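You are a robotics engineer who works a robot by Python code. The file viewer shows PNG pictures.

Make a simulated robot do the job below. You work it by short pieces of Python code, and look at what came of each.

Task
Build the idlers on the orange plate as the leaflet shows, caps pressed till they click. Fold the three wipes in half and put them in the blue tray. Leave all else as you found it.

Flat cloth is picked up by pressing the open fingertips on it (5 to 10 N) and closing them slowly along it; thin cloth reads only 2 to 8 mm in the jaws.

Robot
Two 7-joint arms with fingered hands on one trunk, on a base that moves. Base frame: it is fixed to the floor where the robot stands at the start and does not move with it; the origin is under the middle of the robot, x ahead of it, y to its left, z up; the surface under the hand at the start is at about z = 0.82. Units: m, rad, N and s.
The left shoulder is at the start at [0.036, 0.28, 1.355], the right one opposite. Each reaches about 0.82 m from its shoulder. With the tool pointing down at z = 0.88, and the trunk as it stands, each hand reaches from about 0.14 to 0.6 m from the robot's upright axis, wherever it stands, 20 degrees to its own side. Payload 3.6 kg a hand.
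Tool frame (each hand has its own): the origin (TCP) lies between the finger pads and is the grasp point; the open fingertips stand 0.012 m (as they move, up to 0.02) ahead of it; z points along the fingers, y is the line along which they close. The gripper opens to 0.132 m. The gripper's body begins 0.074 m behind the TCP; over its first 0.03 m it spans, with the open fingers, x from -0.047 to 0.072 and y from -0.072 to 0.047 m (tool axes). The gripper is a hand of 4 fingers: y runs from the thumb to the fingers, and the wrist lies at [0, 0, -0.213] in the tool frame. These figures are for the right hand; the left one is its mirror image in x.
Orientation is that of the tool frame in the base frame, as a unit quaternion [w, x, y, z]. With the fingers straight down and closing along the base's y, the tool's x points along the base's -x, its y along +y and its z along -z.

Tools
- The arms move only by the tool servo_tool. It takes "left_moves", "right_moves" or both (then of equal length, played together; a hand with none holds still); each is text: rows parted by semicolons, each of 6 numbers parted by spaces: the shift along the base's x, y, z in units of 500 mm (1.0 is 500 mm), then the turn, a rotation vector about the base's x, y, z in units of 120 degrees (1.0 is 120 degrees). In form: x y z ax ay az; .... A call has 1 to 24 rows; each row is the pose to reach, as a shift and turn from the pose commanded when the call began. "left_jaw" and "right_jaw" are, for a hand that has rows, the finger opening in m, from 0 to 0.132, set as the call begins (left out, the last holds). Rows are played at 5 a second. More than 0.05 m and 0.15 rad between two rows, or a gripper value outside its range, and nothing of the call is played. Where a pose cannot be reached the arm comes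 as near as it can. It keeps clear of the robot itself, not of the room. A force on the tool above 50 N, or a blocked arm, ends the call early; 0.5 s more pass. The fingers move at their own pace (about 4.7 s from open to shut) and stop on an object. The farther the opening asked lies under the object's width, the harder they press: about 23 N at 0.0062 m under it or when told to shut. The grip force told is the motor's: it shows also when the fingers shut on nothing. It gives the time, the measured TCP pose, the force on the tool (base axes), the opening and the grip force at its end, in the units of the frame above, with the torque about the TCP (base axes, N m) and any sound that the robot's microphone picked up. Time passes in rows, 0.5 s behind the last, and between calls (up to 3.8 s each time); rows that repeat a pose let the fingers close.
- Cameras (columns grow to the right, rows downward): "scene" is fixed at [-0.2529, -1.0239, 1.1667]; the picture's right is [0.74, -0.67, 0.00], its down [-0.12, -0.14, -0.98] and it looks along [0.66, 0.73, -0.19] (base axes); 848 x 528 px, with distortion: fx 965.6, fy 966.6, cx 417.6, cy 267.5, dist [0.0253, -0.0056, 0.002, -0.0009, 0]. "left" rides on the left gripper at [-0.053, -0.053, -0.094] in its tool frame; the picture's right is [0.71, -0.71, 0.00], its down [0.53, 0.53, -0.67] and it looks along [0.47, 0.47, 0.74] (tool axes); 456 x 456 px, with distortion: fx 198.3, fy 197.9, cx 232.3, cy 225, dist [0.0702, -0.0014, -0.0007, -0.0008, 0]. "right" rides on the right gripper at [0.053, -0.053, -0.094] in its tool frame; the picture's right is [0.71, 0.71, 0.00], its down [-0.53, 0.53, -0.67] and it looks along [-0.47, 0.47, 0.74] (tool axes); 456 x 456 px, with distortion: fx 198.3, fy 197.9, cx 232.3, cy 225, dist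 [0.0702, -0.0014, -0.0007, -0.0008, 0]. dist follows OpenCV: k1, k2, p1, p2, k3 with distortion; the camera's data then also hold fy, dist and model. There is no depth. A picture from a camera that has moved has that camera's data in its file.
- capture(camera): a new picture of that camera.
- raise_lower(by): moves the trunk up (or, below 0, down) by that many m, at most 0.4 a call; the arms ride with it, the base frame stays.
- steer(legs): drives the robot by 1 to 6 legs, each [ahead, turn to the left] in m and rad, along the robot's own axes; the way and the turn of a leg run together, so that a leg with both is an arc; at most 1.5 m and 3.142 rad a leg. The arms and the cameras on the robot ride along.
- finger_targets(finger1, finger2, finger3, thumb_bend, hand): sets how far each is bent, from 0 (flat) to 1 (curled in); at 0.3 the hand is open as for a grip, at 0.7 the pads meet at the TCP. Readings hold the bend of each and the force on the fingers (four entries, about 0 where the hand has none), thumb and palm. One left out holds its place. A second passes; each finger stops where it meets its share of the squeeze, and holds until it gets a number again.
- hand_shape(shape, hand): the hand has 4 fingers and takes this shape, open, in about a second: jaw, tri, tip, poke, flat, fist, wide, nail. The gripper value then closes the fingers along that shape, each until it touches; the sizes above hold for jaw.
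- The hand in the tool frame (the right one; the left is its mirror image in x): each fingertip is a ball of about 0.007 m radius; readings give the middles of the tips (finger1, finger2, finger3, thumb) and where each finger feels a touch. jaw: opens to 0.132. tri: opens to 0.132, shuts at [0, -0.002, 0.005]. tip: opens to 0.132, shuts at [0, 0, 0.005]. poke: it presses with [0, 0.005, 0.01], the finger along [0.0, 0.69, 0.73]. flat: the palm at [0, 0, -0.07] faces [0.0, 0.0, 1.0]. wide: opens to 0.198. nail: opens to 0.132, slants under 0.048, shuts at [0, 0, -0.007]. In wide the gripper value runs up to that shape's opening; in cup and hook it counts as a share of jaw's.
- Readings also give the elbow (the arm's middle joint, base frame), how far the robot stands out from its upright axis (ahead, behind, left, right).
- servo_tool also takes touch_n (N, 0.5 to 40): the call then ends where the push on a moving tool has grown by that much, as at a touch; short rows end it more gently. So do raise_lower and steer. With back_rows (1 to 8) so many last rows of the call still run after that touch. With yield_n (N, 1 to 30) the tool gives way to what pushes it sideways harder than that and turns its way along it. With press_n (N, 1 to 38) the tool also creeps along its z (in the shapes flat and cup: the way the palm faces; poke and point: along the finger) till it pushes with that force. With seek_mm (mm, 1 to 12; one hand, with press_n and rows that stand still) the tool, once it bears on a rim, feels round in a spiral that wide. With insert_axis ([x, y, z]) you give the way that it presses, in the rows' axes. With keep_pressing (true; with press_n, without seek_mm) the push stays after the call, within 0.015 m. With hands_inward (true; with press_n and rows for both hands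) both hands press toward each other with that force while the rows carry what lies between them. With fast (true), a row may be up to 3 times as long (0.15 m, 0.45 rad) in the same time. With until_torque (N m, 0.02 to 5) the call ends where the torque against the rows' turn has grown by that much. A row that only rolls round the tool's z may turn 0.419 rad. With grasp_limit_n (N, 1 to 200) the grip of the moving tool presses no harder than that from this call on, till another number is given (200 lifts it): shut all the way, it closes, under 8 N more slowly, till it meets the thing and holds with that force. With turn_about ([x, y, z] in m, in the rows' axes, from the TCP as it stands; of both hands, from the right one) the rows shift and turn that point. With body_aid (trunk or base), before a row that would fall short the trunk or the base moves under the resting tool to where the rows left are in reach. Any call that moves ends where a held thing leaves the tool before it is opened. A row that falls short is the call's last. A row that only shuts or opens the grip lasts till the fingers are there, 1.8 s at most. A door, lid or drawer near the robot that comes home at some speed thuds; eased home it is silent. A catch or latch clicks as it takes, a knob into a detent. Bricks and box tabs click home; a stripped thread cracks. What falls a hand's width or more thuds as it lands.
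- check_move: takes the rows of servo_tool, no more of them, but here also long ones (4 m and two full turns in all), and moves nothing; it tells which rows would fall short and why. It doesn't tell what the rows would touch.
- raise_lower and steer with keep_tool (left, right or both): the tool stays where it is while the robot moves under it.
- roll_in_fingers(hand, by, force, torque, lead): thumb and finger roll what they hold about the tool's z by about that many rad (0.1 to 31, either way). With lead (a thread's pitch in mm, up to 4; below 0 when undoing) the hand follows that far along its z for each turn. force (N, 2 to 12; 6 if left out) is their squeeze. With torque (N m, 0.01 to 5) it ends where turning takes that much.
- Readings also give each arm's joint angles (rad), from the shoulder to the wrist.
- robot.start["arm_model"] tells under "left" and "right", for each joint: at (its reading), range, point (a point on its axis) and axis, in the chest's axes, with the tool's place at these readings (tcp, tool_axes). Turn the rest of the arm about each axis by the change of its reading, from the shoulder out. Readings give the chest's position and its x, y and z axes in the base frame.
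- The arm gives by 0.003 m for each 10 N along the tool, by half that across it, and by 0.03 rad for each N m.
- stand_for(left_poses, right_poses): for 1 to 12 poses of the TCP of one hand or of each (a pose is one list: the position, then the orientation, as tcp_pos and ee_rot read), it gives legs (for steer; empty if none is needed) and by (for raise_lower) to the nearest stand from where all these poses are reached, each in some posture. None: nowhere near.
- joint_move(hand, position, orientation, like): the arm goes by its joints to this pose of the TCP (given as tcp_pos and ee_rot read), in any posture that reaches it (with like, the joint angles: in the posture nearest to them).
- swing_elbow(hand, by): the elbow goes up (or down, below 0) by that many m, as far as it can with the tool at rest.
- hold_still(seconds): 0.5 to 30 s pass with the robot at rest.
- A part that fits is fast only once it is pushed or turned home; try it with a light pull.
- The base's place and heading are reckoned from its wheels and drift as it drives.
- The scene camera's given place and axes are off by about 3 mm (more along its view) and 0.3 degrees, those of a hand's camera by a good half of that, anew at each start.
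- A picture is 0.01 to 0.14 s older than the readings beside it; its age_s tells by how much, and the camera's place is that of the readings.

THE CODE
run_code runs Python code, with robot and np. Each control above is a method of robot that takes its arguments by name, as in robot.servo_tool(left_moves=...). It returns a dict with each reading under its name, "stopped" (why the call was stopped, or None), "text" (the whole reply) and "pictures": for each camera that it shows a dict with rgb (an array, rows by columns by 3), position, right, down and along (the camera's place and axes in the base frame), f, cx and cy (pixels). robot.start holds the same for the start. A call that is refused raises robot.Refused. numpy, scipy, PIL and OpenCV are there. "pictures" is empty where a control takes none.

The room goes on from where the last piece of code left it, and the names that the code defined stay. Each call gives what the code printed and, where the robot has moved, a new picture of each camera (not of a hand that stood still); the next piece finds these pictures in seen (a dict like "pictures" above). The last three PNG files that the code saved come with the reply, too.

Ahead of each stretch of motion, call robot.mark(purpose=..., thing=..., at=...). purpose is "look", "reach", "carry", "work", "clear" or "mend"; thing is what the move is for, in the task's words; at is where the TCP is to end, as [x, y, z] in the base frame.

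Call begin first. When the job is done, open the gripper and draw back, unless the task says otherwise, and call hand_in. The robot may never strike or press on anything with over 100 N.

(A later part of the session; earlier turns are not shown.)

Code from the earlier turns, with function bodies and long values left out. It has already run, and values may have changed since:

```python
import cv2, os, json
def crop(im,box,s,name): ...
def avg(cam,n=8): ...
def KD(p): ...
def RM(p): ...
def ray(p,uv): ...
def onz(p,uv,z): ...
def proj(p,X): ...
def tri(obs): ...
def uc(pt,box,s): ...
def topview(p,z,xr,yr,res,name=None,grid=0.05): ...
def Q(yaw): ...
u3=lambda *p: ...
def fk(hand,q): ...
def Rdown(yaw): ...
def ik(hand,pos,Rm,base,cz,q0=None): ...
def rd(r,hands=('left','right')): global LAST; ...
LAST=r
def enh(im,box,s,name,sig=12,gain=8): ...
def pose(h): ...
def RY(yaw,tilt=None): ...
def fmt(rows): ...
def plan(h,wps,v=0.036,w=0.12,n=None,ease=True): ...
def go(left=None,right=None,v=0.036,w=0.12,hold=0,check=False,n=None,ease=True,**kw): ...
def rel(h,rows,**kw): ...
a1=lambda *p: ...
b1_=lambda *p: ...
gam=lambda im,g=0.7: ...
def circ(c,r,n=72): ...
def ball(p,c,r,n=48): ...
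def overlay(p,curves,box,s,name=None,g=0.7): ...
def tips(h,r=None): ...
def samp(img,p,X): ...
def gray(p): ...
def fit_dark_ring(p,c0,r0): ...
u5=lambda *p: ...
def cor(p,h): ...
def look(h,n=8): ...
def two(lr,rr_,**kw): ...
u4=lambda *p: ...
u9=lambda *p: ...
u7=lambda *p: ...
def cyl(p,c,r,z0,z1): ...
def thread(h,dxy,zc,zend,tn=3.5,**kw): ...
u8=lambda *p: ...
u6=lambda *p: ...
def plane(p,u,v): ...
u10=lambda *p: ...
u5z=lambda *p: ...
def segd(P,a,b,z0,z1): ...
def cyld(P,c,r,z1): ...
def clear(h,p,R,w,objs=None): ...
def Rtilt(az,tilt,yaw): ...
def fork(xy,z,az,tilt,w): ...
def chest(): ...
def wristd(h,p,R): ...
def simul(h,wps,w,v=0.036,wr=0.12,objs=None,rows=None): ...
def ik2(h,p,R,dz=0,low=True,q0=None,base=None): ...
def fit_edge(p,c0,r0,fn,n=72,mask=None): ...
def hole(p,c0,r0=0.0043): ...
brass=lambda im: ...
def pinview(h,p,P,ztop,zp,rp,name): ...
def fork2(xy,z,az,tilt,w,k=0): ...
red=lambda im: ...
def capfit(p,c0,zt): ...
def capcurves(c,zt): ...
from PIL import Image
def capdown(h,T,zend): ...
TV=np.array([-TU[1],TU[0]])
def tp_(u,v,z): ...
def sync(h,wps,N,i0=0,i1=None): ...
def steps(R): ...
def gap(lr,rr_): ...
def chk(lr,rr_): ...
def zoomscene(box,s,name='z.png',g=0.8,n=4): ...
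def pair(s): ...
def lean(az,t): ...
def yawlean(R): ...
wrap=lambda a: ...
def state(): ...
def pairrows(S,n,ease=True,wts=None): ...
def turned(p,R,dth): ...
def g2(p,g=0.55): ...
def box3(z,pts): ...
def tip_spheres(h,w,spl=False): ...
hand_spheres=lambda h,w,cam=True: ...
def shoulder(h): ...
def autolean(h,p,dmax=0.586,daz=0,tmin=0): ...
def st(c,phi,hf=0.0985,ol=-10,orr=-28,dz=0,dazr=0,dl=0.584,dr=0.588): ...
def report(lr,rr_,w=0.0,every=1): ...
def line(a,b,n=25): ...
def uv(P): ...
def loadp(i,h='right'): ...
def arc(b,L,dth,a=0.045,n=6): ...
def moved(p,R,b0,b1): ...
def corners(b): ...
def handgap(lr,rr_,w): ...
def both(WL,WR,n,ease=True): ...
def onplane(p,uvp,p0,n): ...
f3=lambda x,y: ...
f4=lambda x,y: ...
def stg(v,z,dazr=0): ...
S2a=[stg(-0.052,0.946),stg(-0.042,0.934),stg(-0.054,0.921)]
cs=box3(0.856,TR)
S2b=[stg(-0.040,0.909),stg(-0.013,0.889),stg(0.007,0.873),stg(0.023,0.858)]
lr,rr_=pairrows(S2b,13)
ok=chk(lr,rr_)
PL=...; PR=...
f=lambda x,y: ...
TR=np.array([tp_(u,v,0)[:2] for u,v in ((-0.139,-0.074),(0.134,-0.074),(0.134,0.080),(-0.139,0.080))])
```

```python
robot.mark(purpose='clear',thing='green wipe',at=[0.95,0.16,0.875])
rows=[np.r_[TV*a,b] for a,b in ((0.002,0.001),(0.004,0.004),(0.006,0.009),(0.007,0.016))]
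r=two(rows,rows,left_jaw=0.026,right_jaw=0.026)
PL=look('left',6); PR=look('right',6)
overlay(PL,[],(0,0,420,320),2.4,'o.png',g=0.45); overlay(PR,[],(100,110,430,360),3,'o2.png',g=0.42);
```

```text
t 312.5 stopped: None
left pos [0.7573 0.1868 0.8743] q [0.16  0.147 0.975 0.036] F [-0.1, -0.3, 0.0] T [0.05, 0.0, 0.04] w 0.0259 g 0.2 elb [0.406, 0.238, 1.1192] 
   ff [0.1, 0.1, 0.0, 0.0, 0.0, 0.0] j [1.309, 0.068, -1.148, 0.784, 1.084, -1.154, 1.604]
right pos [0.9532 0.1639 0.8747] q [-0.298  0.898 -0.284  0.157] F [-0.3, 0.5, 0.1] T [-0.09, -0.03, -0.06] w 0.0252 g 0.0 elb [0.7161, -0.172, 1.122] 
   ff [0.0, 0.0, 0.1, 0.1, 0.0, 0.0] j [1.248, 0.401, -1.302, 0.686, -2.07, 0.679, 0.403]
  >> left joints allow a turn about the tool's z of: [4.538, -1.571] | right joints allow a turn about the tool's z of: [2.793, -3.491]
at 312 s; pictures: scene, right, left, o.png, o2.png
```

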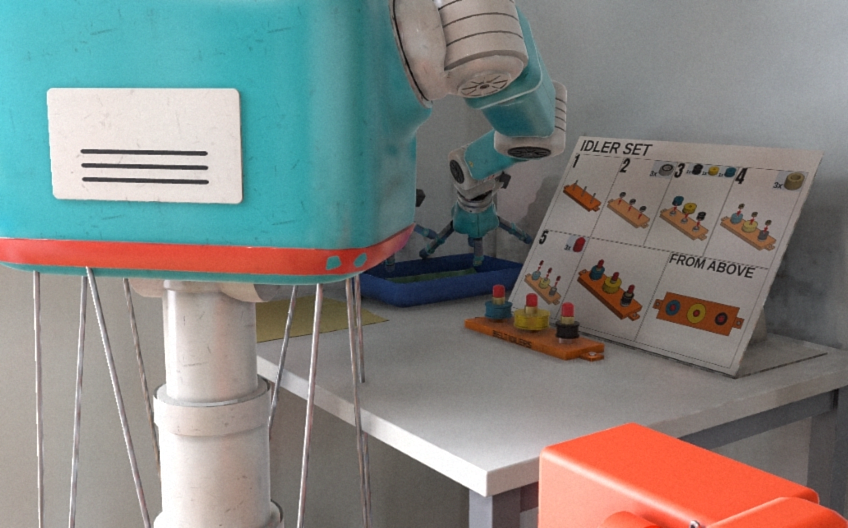

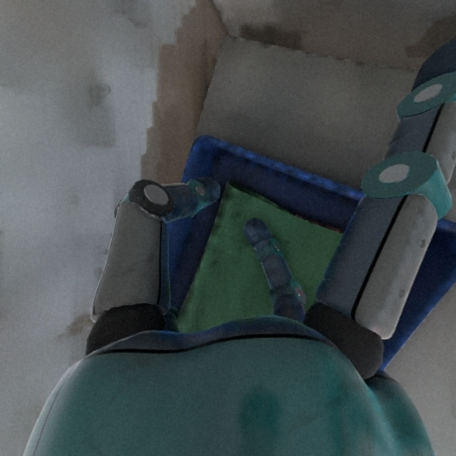

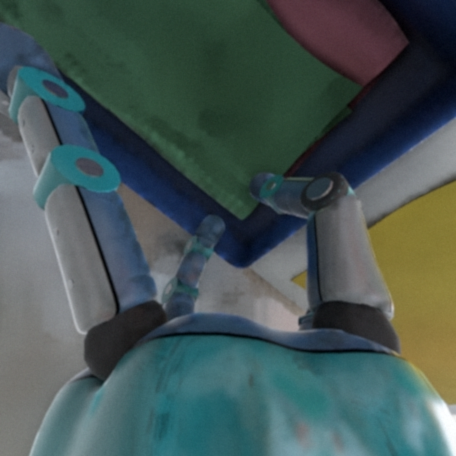

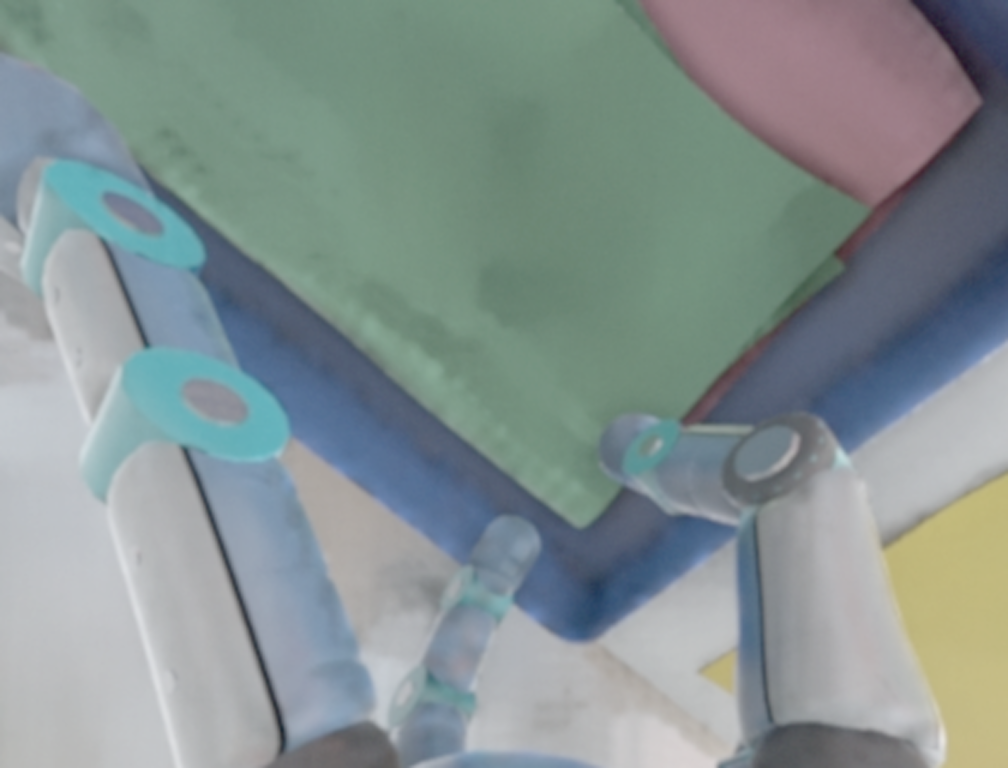

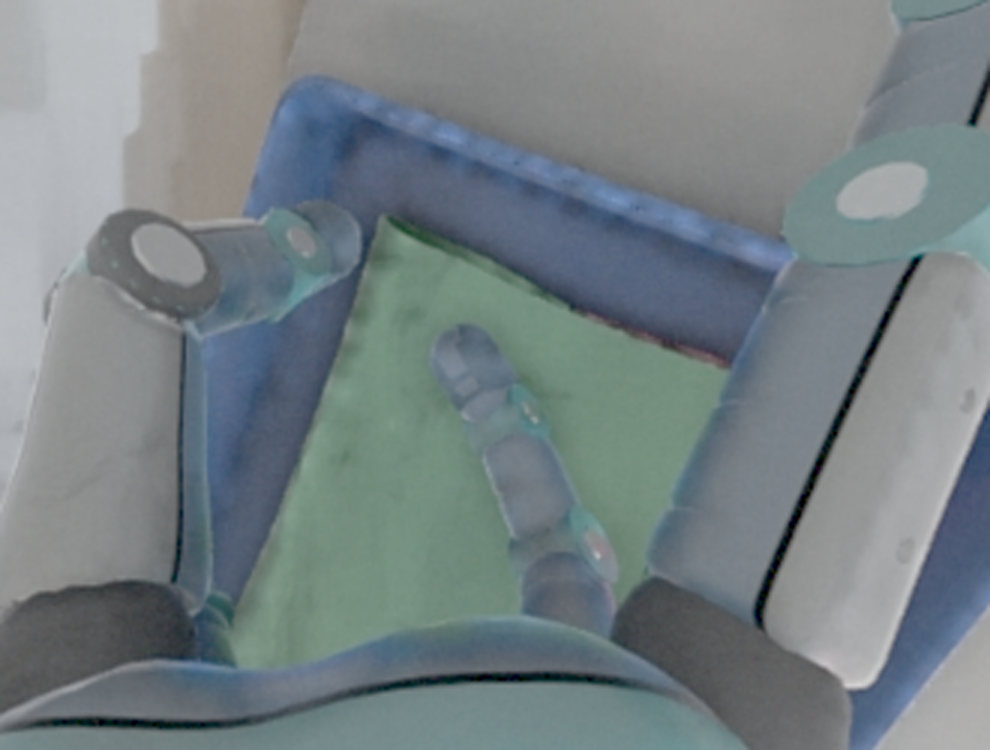

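```python
SPL=True
gR=np.array([0.5405,0.062])
WL=[(0.748,0.187,0.918,-17,-14,-1),(0.712,0.185,0.945,-22,-2,0),(0.705,0.185,0.948,-25,0,0),(0.705,0.185,0.948,-25,0,0),(0.705,0.185,0.948,-25,0,0),(0.705,0.185,0.948,-25,0,0)]
WR=[(0.942,0.150,0.922,145,-22,-21),(0.850,0.080,0.955,128,-3,-3),(0.765,-0.005,0.95,120,0,0),(0.655,-0.012,0.93,103,0,0),(0.565,0.04,0.885,80,0,0),(gR[0],gR[1],0.853,73,0,0)]
lr,rr_=both(WL,WR,22); ok=chk(lr,rr_); print(handgap(lr,rr_,0.04)); simul('right',None,0.04,rows=rr_); simul('left',None,0.04,rows=lr)
print(ik2('right',(*gR,0.83),RY(73),low=False)); print(ik2('right',(0.57,-0.15,0.84),RY(78),low=False)); print(ik2('right',(0.585,-0.15,0.94),RY(78),low=False))
(pl,Rl),(pr,Rr)=pose('left'),pose('right')
ex=[np.r_[np.array(p_)-pr,(RY(y)*Rr.inv()).as_rotvec()] for p_,y in (((*gR,0.83),73),((0.575,0,0.842),76),((0.57,-0.15,0.842),78),((0.57,-0.15,0.83),78))]
exl=[lr[-1]]*3+[np.r_[np.array((0.565,0.046,0.83))-pl,(RY(-102)*Rl.inv()).as_rotvec()]]
chk(lr[1::2]+exl,rr_[1::2]+ex)
```

```text
(np.float64(0.018), np.float64(0.048)) (np.float64(0.038), np.float64(0.118)) every row is in reach
[29, 28, 24, 20, 15, 11, 3, -10, 1, 32, 42, 47, 48, 59, 72, 81, 86, 92, 99, 103, 106, 107]
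22 rows {'leaf': (13, 0), 'tray': (27, 2), 'table': (25, 1), 'wall': (78, 2), 'teal': (79, 0), 'c1': (56, 0), 'yel': (94, 0), 'c2': (86, 0), 'blk': (146, 0), 'c3': (141, 0)} d max 0.585 elbow y bound -0.016
22 rows {'leaf': (180, 7), 'tray': (35, 3), 'table': (48, 2), 'wall': (70, 1), 'teal': (223, 7), 'c1': (219, 7), 'yel': (279, 7), 'c2': (283, 7), 'blk': (350, 7), 'c3': (348, 7)} d max 0.585 elbow y bound 0.249
{'err': 0.0, 'el': array([ 0.684, -0.189,  1.043]), 'd': 0.43, 'q': array([ 1.  ,  0.31, -1.26,  1.75, -2.13,  1.62,  2.47])}
{'err': 0.0, 'el': array([ 0.72 , -0.398,  1.055]), 'd': 0.262, 'q': array([ 0.68,  0.92, -1.22,  2.44, -2.24,  1.63,  2.4 ])}
{'err': 0.013, 'el': array([ 0.717, -0.378,  1.043]), 'd': 0.242, 'q': array([ 0.65,  0.83, -0.74,  2.51, -1.87,  2.01,  2.38])}
(np.float64(0.23), np.float64(1.35)) (np.float64(0.15), np.float64(0.223)) every row is in reach
at 312 s; pictures: scene
```

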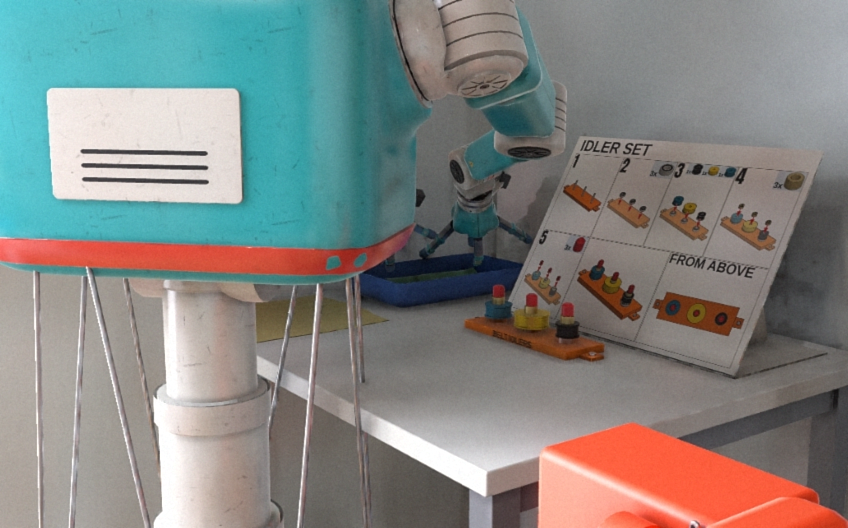

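```python
WL=[(0.748,0.187,0.918,-20,-14,-1),(0.708,0.185,0.945,-52,-2,0),(0.70,0.18,0.96,-80,0,0),(0.70,0.18,0.972,-85,0,0),(0.70,0.18,0.972,-85,0,0),(0.70,0.18,0.972,-85,0,0)]
WR=[(0.942,0.152,0.922,144,-22,-21),(0.848,0.088,0.96,119,-3,-3),(0.762,-0.005,0.95,100,0,0),(0.655,-0.028,0.915,92,0,0),(0.565,0.035,0.878,78,0,0),(gR[0],gR[1],0.853,73,0,0)]
lr,rr_=both(WL,WR,22); ok=chk(lr,rr_); print(handgap(lr,rr_,0.04)); simul('right',None,0.04,rows=rr_); simul('left',None,0.04,rows=lr)
```

```text
(np.float64(0.02), np.float64(0.146)) (np.float64(0.038), np.float64(0.128)) every row is in reach
[30, 31, 31, 34, 40, 45, 49, 49, 43, 36, 29, 22, 6, 12, 40, 65, 61, 48, 39, 37, 38, 41]
22 rows {'leaf': (27, 0), 'tray': (28, 2), 'table': (25, 1), 'wall': (78, 2), 'teal': (72, 0), 'c1': (53, 0), 'yel': (79, 0), 'c2': (70, 0), 'blk': (127, 0), 'c3': (123, 0)} d max 0.586 elbow y bound -0.016
22 rows {'leaf': (177, 0), 'tray': (35, 3), 'table': (50, 2), 'wall': (37, 2), 'teal': (197, 0), 'c1': (196, 0), 'yel': (256, 0), 'c2': (262, 0), 'blk': (328, 0), 'c3': (328, 0)} d max 0.582 elbow y bound 0.251
at 312 s; pictures: scene
```

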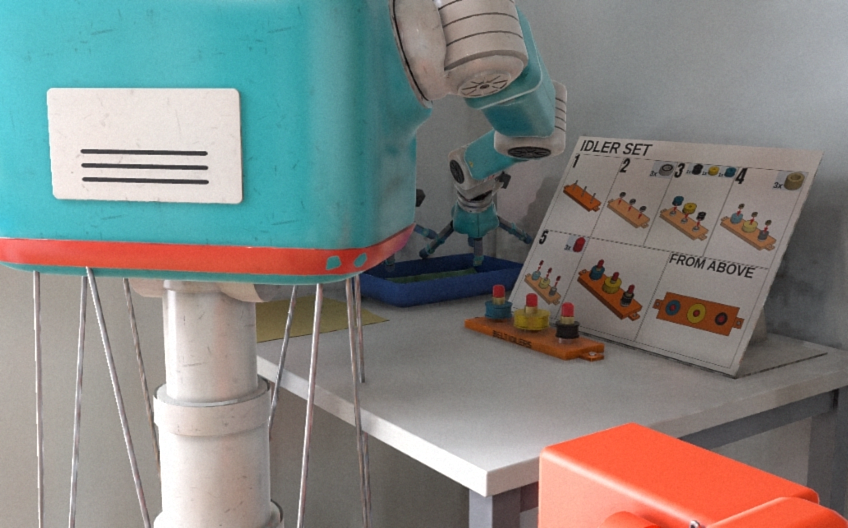

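```python
WL=[(0.748,0.187,0.920,-20,-14,-1),(0.708,0.185,0.952,-50,-2,0),(0.70,0.18,0.98,-78,0,0),(0.70,0.18,0.985,-85,0,0),(0.70,0.18,0.985,-85,0,0),(0.70,0.18,0.985,-85,0,0)]
WR=[(0.942,0.152,0.922,144,-22,-21),(0.848,0.088,0.96,119,-3,-3),(0.765,-0.015,0.945,100,0,0),(0.66,-0.04,0.912,92,0,0),(0.565,0.032,0.876,78,0,0),(gR[0],gR[1],0.853,73,0,0)]
lr,rr_=both(WL,WR,23); ok=chk(lr,rr_); hg=handgap(lr,rr_,0.04); print(hg); simul('right',None,0.04,rows=rr_); simul('left',None,0.04,rows=lr)
if ok and min(hg)>=15 and max(steps(lr)[1],steps(rr_)[1])<0.149:
    robot.mark(purpose='reach',thing='yellow wipe',at=[gR[0],gR[1],0.832])
    r=two(lr,rr_,left_jaw=0.042,right_jaw=0.042)
    PL=look('left',6); PR=look('right',6)
    a=topview(g2(PL,0.7),0.822,(0.38,1.05),(-0.02,0.33),0.0008,None,0.05); b=topview(g2(PR,0.7),0.820,(0.38,1.05),(-0.02,0.33),0.0008,None,0.05)
    Image.fromarray(np.hstack([a,b])).save('tv.png')
```

```text
(np.float64(0.02), np.float64(0.141)) (np.float64(0.038), np.float64(0.124)) every row is in reach
[30, 31, 31, 33, 37, 42, 46, 46, 42, 34, 28, 25, 24, 27, 44, 66, 75, 61, 48, 40, 39, 40, 43]
23 rows {'leaf': (23, 0), 'tray': (28, 2), 'table': (25, 1), 'wall': (77, 2), 'teal': (69, 0), 'c1': (49, 0), 'yel': (71, 0), 'c2': (58, 0), 'blk': (115, 0), 'c3': (111, 0)} d max 0.586 elbow y bound -0.015
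23 rows {'leaf': (180, 0), 'tray': (35, 3), 'table': (50, 2), 'wall': (37, 2), 'teal': (209, 0), 'c1': (206, 0), 'yel': (265, 0), 'c2': (269, 0), 'blk': (336, 0), 'c3': (334, 0)} d max 0.581 elbow y bound 0.251
t 317.5 stopped: None
left pos [0.6998 0.1808 0.9851] q [0.003 0.675 0.738 0.   ] F [-0.1, -0.4, -0.1] T [0.06, -0.02, 0.0] w 0.041 g 0.0 elb [0.4171, 0.2499, 1.1889] 
   ff [0.0, 0.0, 0.0, 0.0, 0.0, 0.0] j [1.513, 0.145, -1.107, 0.857, 1.37, -1.623, 0.431]
right pos [0.5403 0.0619 0.8523] q [-0.002 -0.598  0.802 -0.001] F [-0.3, 0.3, 0.3] T [-0.06, -0.05, 0.01] w 0.0407 g 0.0 elb [0.7011, -0.1781, 1.082] 
   ff [0.0, 0.0, 0.0, 0.0, 0.1, 0.0] j [1.127, 0.351, -1.33, 1.792, -2.0, 1.562, 2.545]
  >> left joints allow a turn about the tool's z of: [3.316, -2.618] | right joints allow a turn about the tool's z of: [0.698, -5.585]
at 318 s; pictures: scene, right, left, tv.png
```

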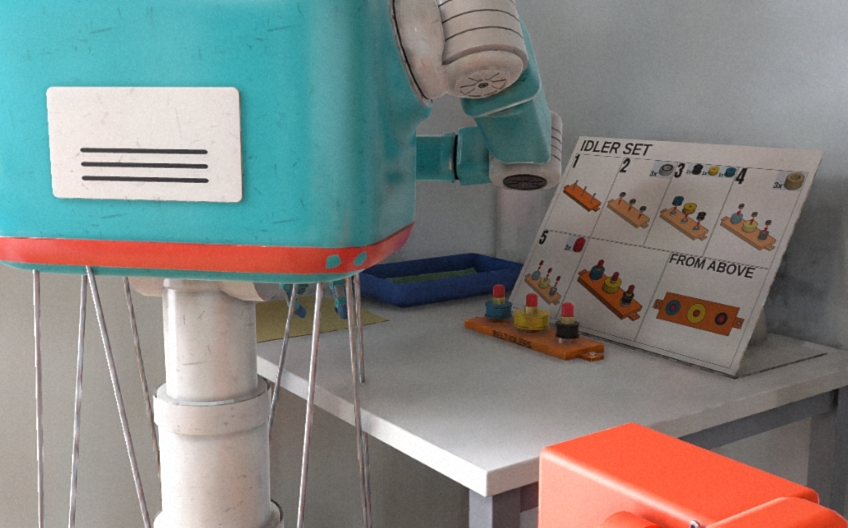

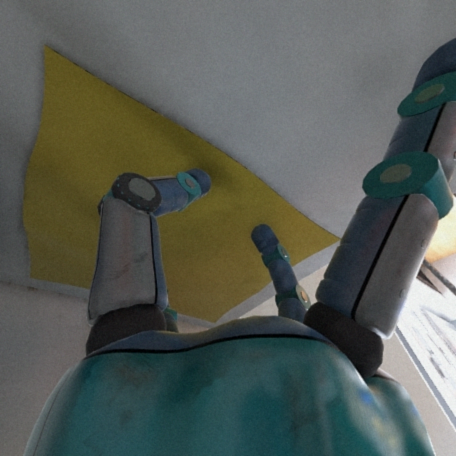

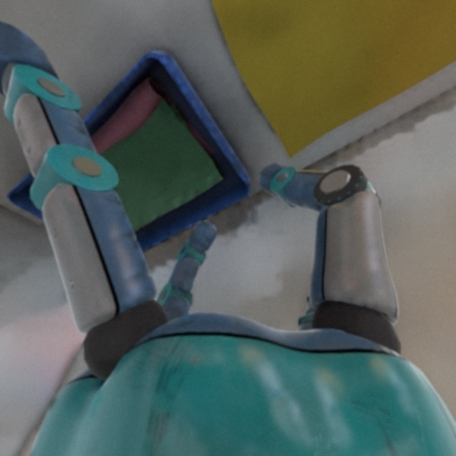

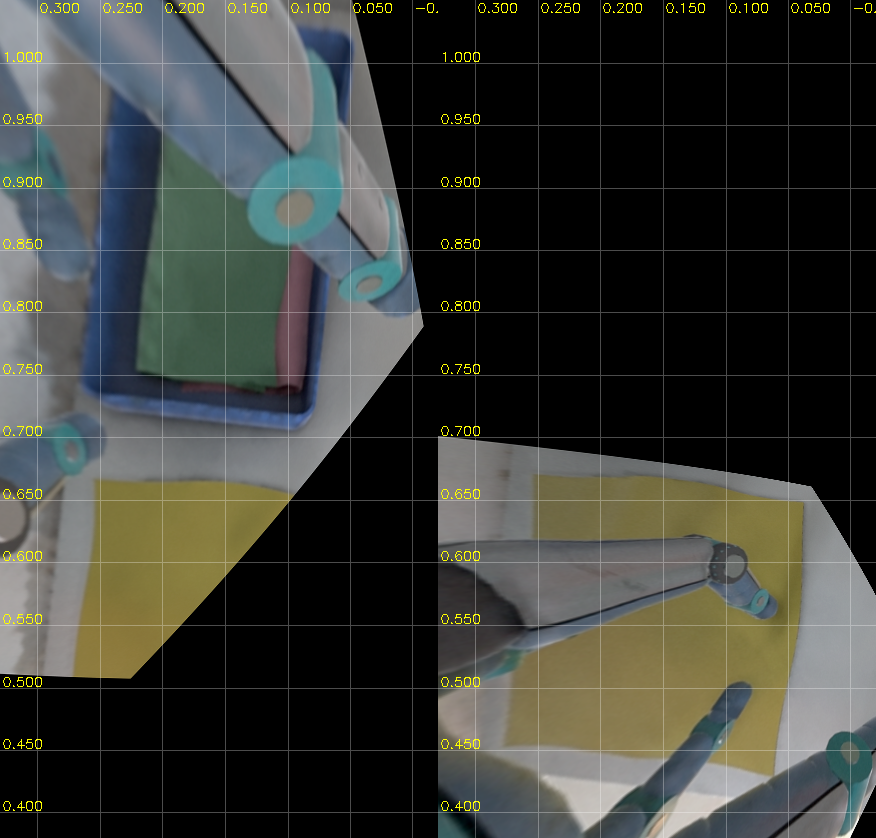

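```python
gR=np.array([0.5405,0.0595])
r=go(right=[((*gR,0.835),Rtilt(-17,0.7,73))],n=3); T0=np.array(r['right_wrist_torque']); F0=np.array(r['right_contact_force'])
r=rel('right',[[0,0,0]]*4,press_n=8)
def loadcentre(h,T0,F0):
    T=np.array(LAST[h+'_wrist_torque'])-T0; F=np.array(LAST[h+'_contact_force'])-F0
    return np.array([-(T[1]+0.012*F[0])/F[2],(T[0]-0.012*F[1])/F[2]]).round(4)
print('load centre',loadcentre('right',T0,F0),r['right_fingertips'])
```

```text
t 318.4 stopped: None
right pos [0.5403 0.0588 0.8353] q [-0.003 -0.596  0.803  0.004] F [-0.5, 0.2, 0.1] T [-0.05, -0.07, 0.0] w 0.0407 g 0.0 elb [0.7, -0.184, 1.0729] 
   ff [0.0, 0.0, 0.0, 0.0, 0.0, 0.0] j [1.096, 0.354, -1.351, 1.78, -2.033, 1.529, 2.536]
  >> right joints allow a turn about the tool's z of: [0.873, -5.585]
t 319.4 stopped: None
right pos [0.5406 0.0587 0.832 ] q [ 0.    -0.594  0.804  0.002] F [0.1, -2.2, 8.9] T [-0.14, -0.29, -0.06] w 0.0425 g 0.0 elb [0.6981, -0.1829, 1.072] 
   ff [0.0, 0.1, 0.1, 0.0, 0.0, 0.0] j [1.091, 0.349, -1.356, 1.772, -2.044, 1.525, 2.538]
  >> right joints allow a turn about the tool's z of: [0.873, -5.585]
load centre [ 0.0242 -0.007 ] [[0.0963, -0.0001, -0.0086], [0.0004, 0.0287, 0.0048], [-0.091, 0.0003, -0.0064], [0.0006, -0.0275, 0.0049]]
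at 319 s; pictures: scene, right
```

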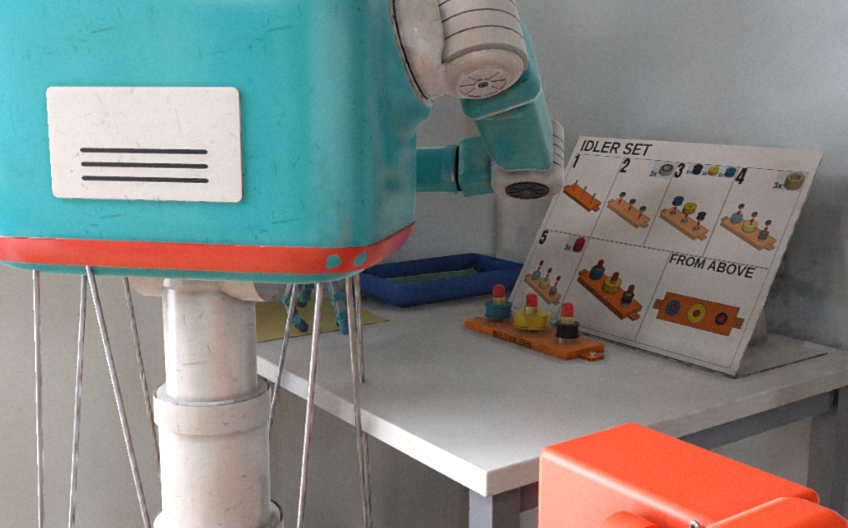

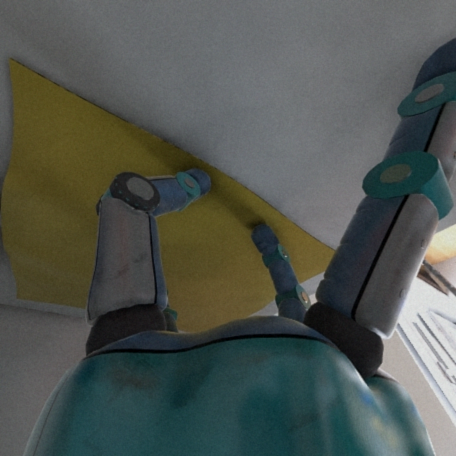

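```python
robot.mark(purpose='work',thing='yellow wipe',at=[gR[0],gR[1],0.831])
rv=np.array([np.cos(np.radians(73)),np.sin(np.radians(73)),0])*np.radians(-0.6)
r=rel('right',[np.r_[0,0,0,rv]]*2,press_n=8); lc=loadcentre('right',T0,F0); print('load centre',lc)
if abs(lc[0])<0.013:
    r=rel('right',[[0,0,0]]*2,press_n=8,right_jaw=0.0,grasp_limit_n=7.5); print(r['right_fingertips'],loadcentre('right',T0,F0))
    r=rel('right',[[0,0,0]]*2,press_n=6,right_jaw=0.0,grasp_limit_n=15); print(r['right_fingertips'])
    PR=look('right',6); topview(g2(PR,0.7),0.820,(0.38,0.72),(-0.02,0.33),0.0005,'tv.png',0.05)
```

```text
t 320.4 stopped: None
right pos [0.5404 0.0588 0.8319] q [ 0.001 -0.593  0.805  0.   ] F [-0.3, -2.1, 9.1] T [-0.16, -0.28, -0.01] w 0.0428 g 0.0 elb [0.6978, -0.1818, 1.0719] 
   ff [0.0, 0.0, 0.0, 0.0, 0.0, 0.0] j [1.093, 0.347, -1.36, 1.772, -2.046, 1.529, 2.545]
  >> right joints allow a turn about the tool's z of: [0.873, -5.585]
load centre [ 0.0231 -0.0092]
at 320 s; pictures: scene
```

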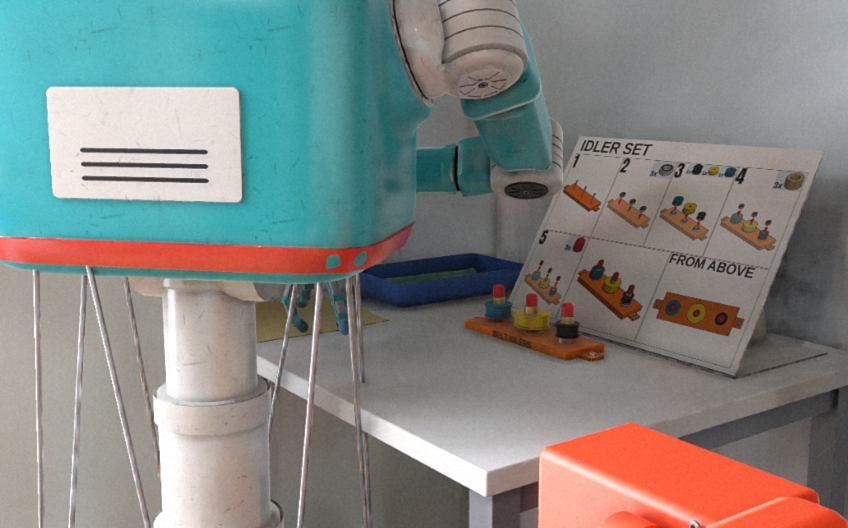

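```python
rv=np.array([np.cos(np.radians(73)),np.sin(np.radians(73)),0])*np.radians(-1.0)
r=rel('right',[np.r_[0,0,0,rv]]*2,press_n=8); lc=loadcentre('right',T0,F0); print('load centre',lc)
if abs(lc[0])<0.013:
    r=rel('right',[[0,0,0]]*2,press_n=8,right_jaw=0.0,grasp_limit_n=7.5); print(r['right_fingertips'],loadcentre('right',T0,F0))
    r=rel('right',[[0,0,0]]*2,press_n=6,right_jaw=0.0,grasp_limit_n=15); print(r['right_fingertips'])
    PR=look('right',6); topview(g2(PR,0.7),0.820,(0.38,0.72),(-0.02,0.33),0.0005,'tv.png',0.05)
```

```text
t 321.2 stopped: None
right pos [0.54   0.0589 0.832 ] q [ 0.004 -0.593  0.805 -0.004] F [-1.6, -2.4, 8.6] T [-0.07, 0.02, 0.04] w 0.0414 g 0.1 elb [0.697, -0.1801, 1.0722] 
   ff [0.0, 0.0, 0.0, 0.0, 0.0, 0.1] j [1.098, 0.342, -1.363, 1.77, -2.049, 1.536, 2.55]
  >> right joints allow a turn about the tool's z of: [0.873, -5.76]
load centre [-0.009   0.0013]
t 323.1 stopped: stopped in row 1 (right hand): the held thing left the tool; the commanded pose is now the measured one
right pos [0.541  0.0591 0.8313] q [ 0.006 -0.593  0.805 -0.007] F [0.9, -0.3, 5.8] T [-0.08, -0.16, -0.01] w 0.0148 g 0.1 elb [0.697, -0.1801, 1.0722] 
   ff [0.0, 0.0, 0.0, 0.0, 0.0, 0.1] j [1.098, 0.342, -1.365, 1.77, -2.054, 1.538, 2.552]
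  >> right joints allow a turn about the tool's z of: [0.873, -5.76] | stopped in row 1 (right hand): the held thing left the tool; the commanded pose is now the measured one
[[0.0963, -0.0001, -0.0086], [-0.0006, 0.0131, 0.0048], [-0.091, 0.0003, -0.0064], [-0.0002, -0.0112, 0.0042]] [ 0.0128 -0.0042]
t 324.0 stopped: None
right pos [0.541  0.0592 0.8309] q [ 0.004 -0.593  0.805 -0.006] F [0.6, 0.0, 3.0] T [-0.05, -0.13, 0.02] w 0.0065 g 14.7 elb [0.697, -0.1801, 1.0722] 
   ff [0.1, 0.0, 0.0, 0.0, 0.0, 0.0] j [1.096, 0.34, -1.365, 1.768, -2.053, 1.536, 2.55]
  >> right joints allow a turn about the tool's z of: [0.873, -5.76]
[[0.0948, 0.0001, -0.0075], [-0.0003, 0.0057, 0.0045], [-0.0907, 0.0, -0.0053], [0.0, -0.0073, 0.0032]]
at 324 s; pictures: scene, right, tv.png
```

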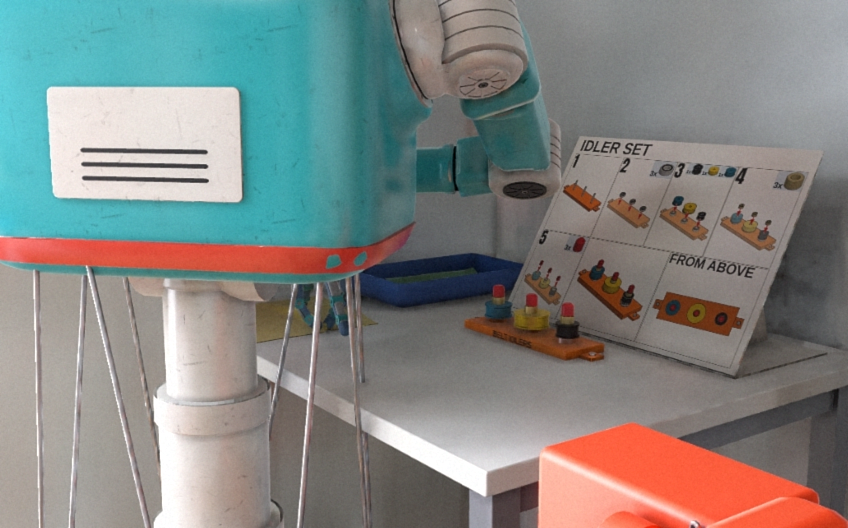

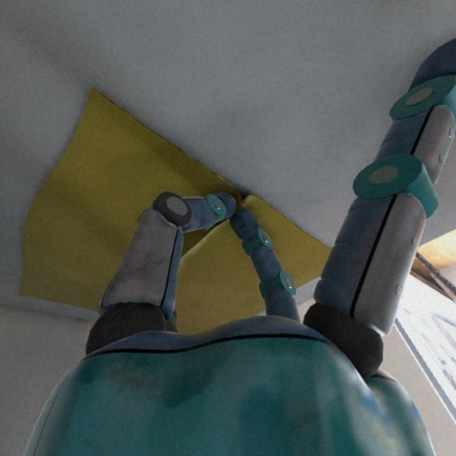

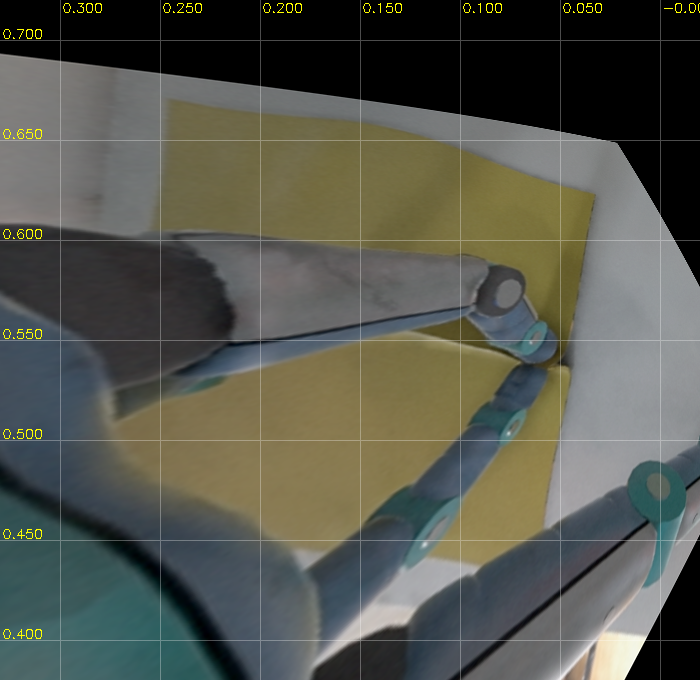

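```python
robot.mark(purpose='carry',thing='yellow wipe',at=[0.515,-0.09,0.845])
r=rel('right',[[0,0,0.004],[0.003,-0.003,0.010],[0.010,-0.012,0.015],[0.018,-0.025,0.016]])
PR=look('right',4); overlay(PR,[],(0,40,400,360),2.3,'o.png',g=0.6)
if LAST['right_width']>0.002 and not r['stopped']:
    r=robot.steer(legs=[[-0.082,-0.33]]); rd(r); print(r['robot x, y, heading'],shoulder('left'),shoulder('right'))
    PL=look('left',6); PR=look('right',6)
    a=topview(g2(PL,0.7),0.818,(0.35,0.76),(-0.2,0.25),0.0008,None,0.05); b=topview(g2(PR,0.7),0.820,(0.35,0.76),(-0.2,0.25),0.0008,None,0.05)
    Image.fromarray(np.hstack([a,b])).save('tv.png'); zoomscene((230,250,550,400),3)
```

```text
t 325.3 stopped: None
right pos [0.5585 0.0339 0.8459] q [ 0.004 -0.593  0.805 -0.006] F [-1.0, 0.5, 0.1] T [-0.07, -0.13, 0.01] w 0.0065 g 14.9 elb [0.7149, -0.206, 1.0811] 
   ff [0.0, 0.0, 0.1, 0.0, 0.0, 0.0] j [1.091, 0.445, -1.34, 1.881, -2.03, 1.557, 2.552]
  >> right joints allow a turn about the tool's z of: [0.698, -5.76]
t 327.4 stopped: None
left pos [ 0.7005 -0.0028  0.9852] q [0.003 0.788 0.616 0.   ] F [-0.2, -0.2, 0.2] T [0.02, -0.04, 0.01] w 0.041 g 0.1 elb [0.456, 0.1552, 1.1889] 
   ff [0.0, 0.0, 0.0, 0.0, 0.0, 0.1] j [1.513, 0.145, -1.105, 0.855, 1.368, -1.623, 0.431]
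right pos [ 0.5191 -0.095   0.8467] q [ 0.003 -0.452  0.892 -0.006] F [-0.6, 0.7, 0.3] T [-0.11, -0.07, 0.01] w 0.0065 g 15.0 elb [0.5891, -0.3728, 1.081] 
   ff [0.1, 0.0, 0.0, 0.0, 0.0, 0.0] j [1.093, 0.443, -1.34, 1.881, -2.03, 1.559, 2.552]
[0.1807, -0.1463, 0.298] [0.1391 0.134  1.2086] [ 0.3039 -0.4022  1.2083]
at 327 s; pictures: scene, right, left, o.png, tv.png, z.png
```

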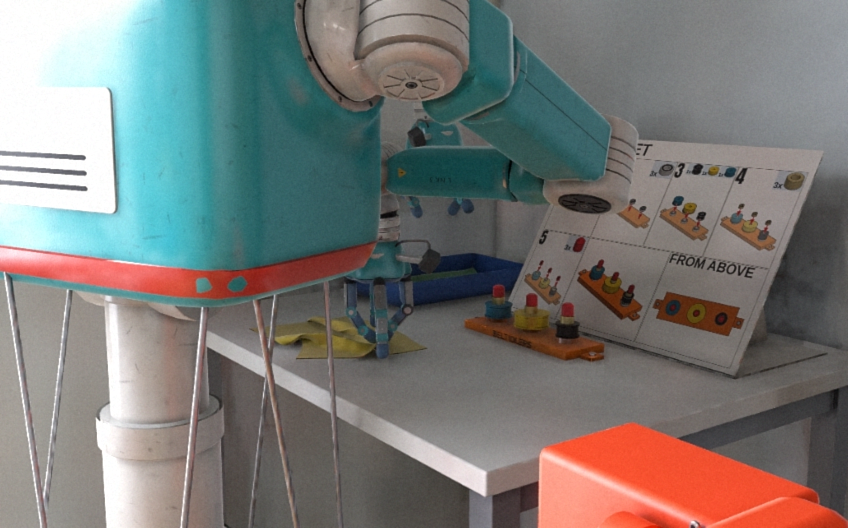

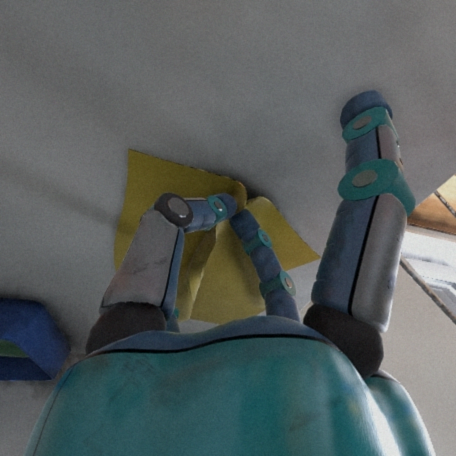

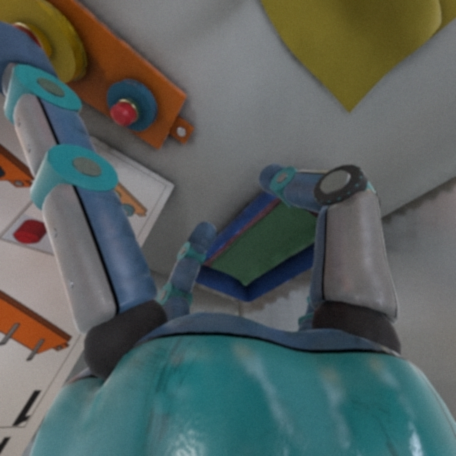

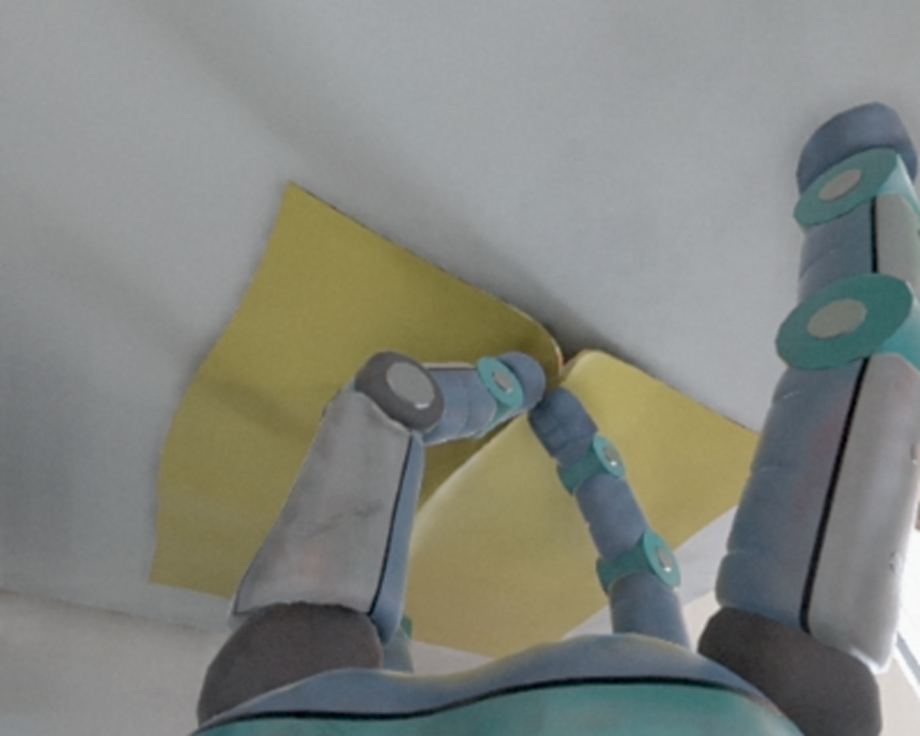

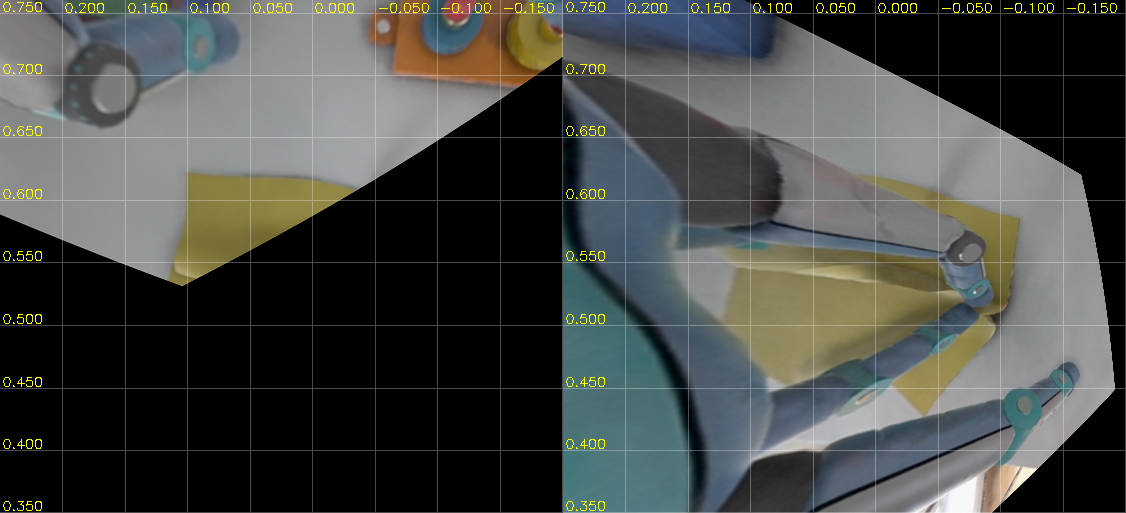

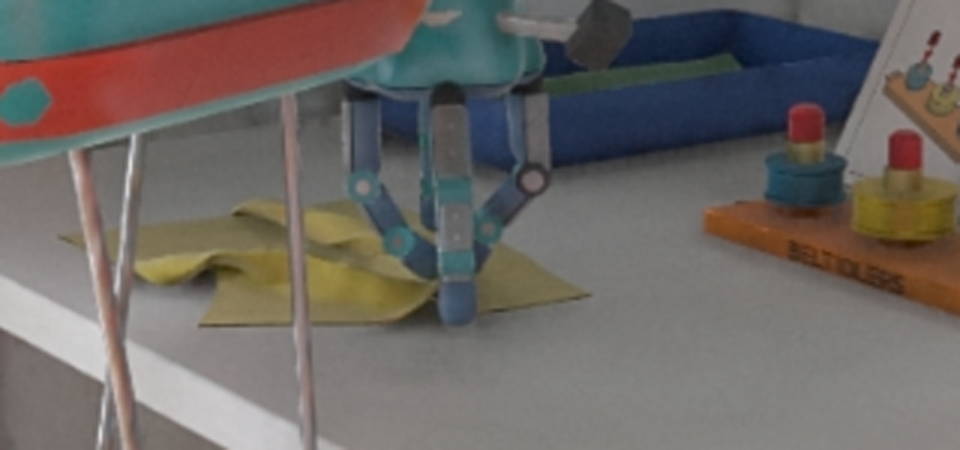

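```python
Sx=avg('scene',8)
g=lambda x,y:((x+.5)/3-.5+230,(y+.5)/3-.5+250)
for z in (0.820,0.823): print(z,[onz(Sx,g(*q),z)[:2].round(3) for q in ((591,294),(199,325),(59,237))])
Image.fromarray(cv2.resize(gam(Sx['rgb'],0.6)[300:370,235:445],None,fx=5,fy=5,interpolation=cv2.INTER_CUBIC)).save('z.png')
topview(g2(Sx,0.6),0.8225,(0.36,0.68),(-0.16,0.2),0.0005,'tv.png',0.05)
overlay(PR,[],(100,130,340,340),4,'o.png',g=0.5);
```

```text
0.82 [array([ 0.594, -0.102]), array([ 0.436, -0.026]), array([0.474, 0.145])]
0.823 [array([ 0.587, -0.11 ]), array([ 0.43 , -0.034]), array([0.467, 0.135])]
at 327 s; pictures: z.png, tv.png, o.png
```

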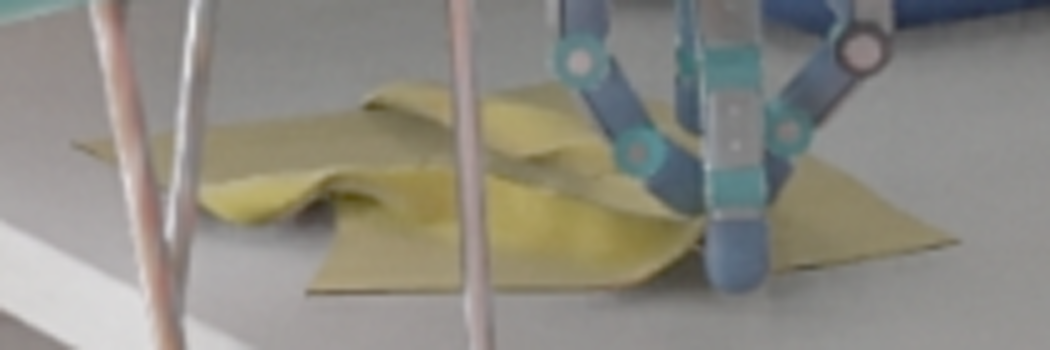

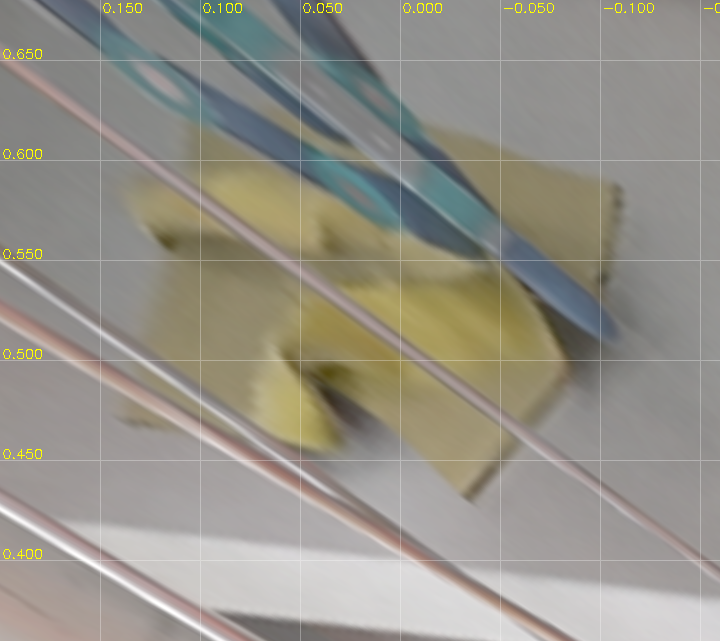

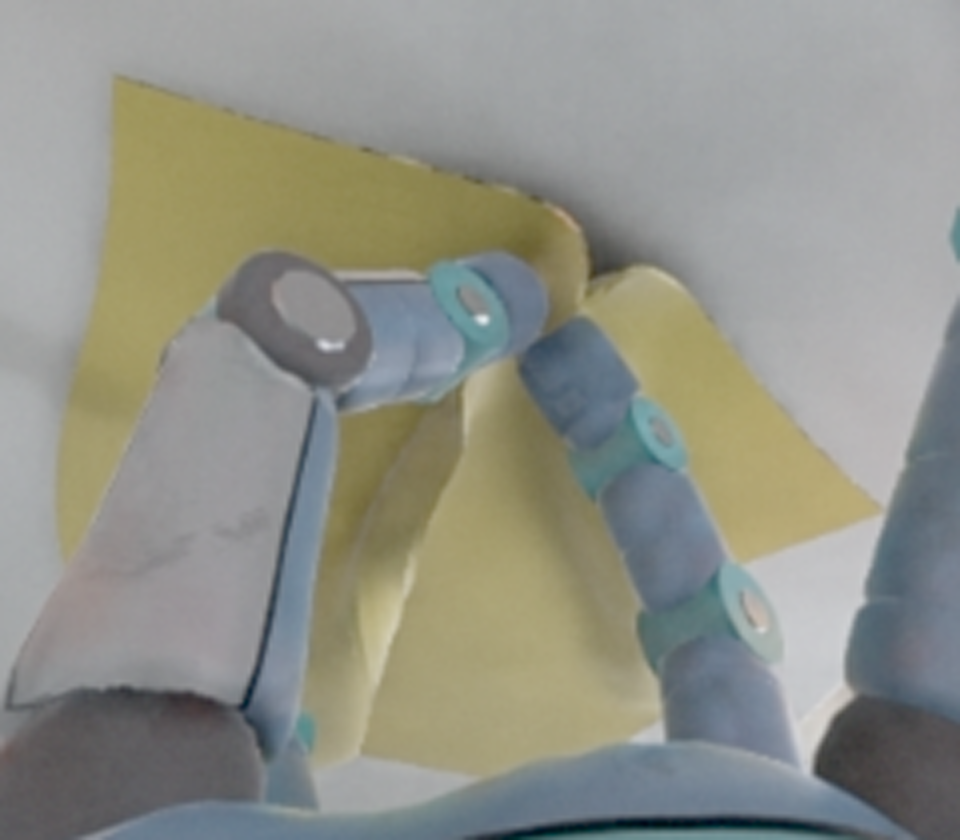

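```python
robot.mark(purpose='reach',thing='yellow wipe',at=[0.555,0.095,0.832])
r=robot.swing_elbow(hand='left',by=-0.06); rd(r,['left'])
print(ik2('left',(0.555,0.09,0.885),RY(-108),low=False))
def swivel():
    sh=shoulder('left'); p_,R_=pose('left'); w=p_+R_.apply([0,0,-0.213]); u=(w-sh)/np.linalg.norm(w-sh); e=np.array(LAST['left_elbow'])-sh; e-=u*(e@u)
    dn=np.array([0,0,-1.0]); dn-=u*(dn@u); dn/=np.linalg.norm(dn); return round(np.degrees(np.arccos(e@dn/np.linalg.norm(e))),1),round(np.linalg.norm(e),3)
print(swivel())
```

```text
t 328.8 stopped: None
left pos [ 0.7005 -0.0027  0.9855] q [ 0.002  0.788  0.616 -0.001] F [-0.4, 0.0, 0.1] T [0.0, -0.04, 0.0] w 0.041 g 0.0 elb [0.4451, 0.1191, 1.1331] 
   ff [0.0, 0.1, 0.1, 0.1, 0.0, 0.1] j [1.323, -0.051, -0.501, 0.838, 0.702, -1.88, 0.269]
{'err': 0.0, 'el': array([0.337, 0.25 , 0.995]), 'd': 0.434, 'q': array([ 0.74,  0.32, -0.65,  1.73,  0.77, -2.01,  0.39])}
(np.float64(39.2), np.float64(0.091))
at 329 s; pictures: scene
```

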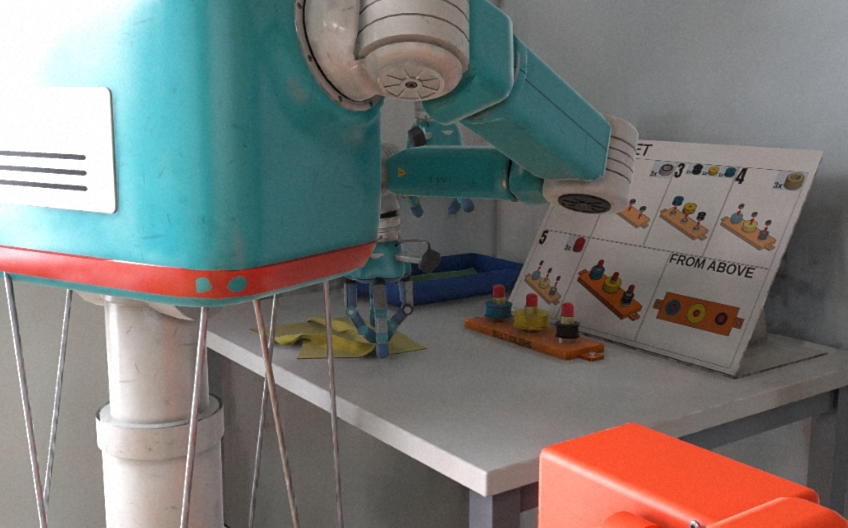

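```python
SPL=True
wl=[((0.665,0.04,0.92),RY(-105)),((0.60,0.082,0.878),RY(-107))]
lr=list(plan('left',wl,n=7)); z6=[np.zeros(6)]*7; print(handgap(lr,z6,0.04)); simul('left',None,0.04,rows=lr)
r=go(left=wl,n=7); print(swivel())
PL=look('left',8)
overlay(PL,[],(80,0,456,300),2.6,'o.png',g=0.6); topview(g2(PL,0.6),0.818,(0.42,0.68),(-0.02,0.2),0.0003,'tv.png',0.025);
```

```text
[44, 41, 43, 50, 35, 14, 8]
7 rows {'leaf': (141, 1), 'tray': (61, 1), 'table': (50, 1), 'wall': (146, 2), 'teal': (102, 0), 'c1': (94, 0), 'yel': (132, 0), 'c2': (128, 0), 'blk': (185, 0), 'c3': (177, 0)} d max 0.571 elbow y bound 0.304
t 330.8 stopped: None
left pos [0.5995 0.082  0.8778] q [0.003 0.803 0.596 0.001] F [-0.3, -0.3, 0.0] T [0.04, -0.03, 0.0] w 0.041 g 0.0 elb [0.3711, 0.2539, 1.035] 
   ff [0.0, 0.1, 0.0, 0.1, 0.0, 0.0] j [0.909, 0.349, -0.798, 1.522, 0.902, -1.827, 0.436]
  >> left joints allow a turn about the tool's z of: [3.665, -2.793]
(np.float64(51.7), np.float64(0.185))
at 331 s; pictures: scene, left, o.png, tv.png
```

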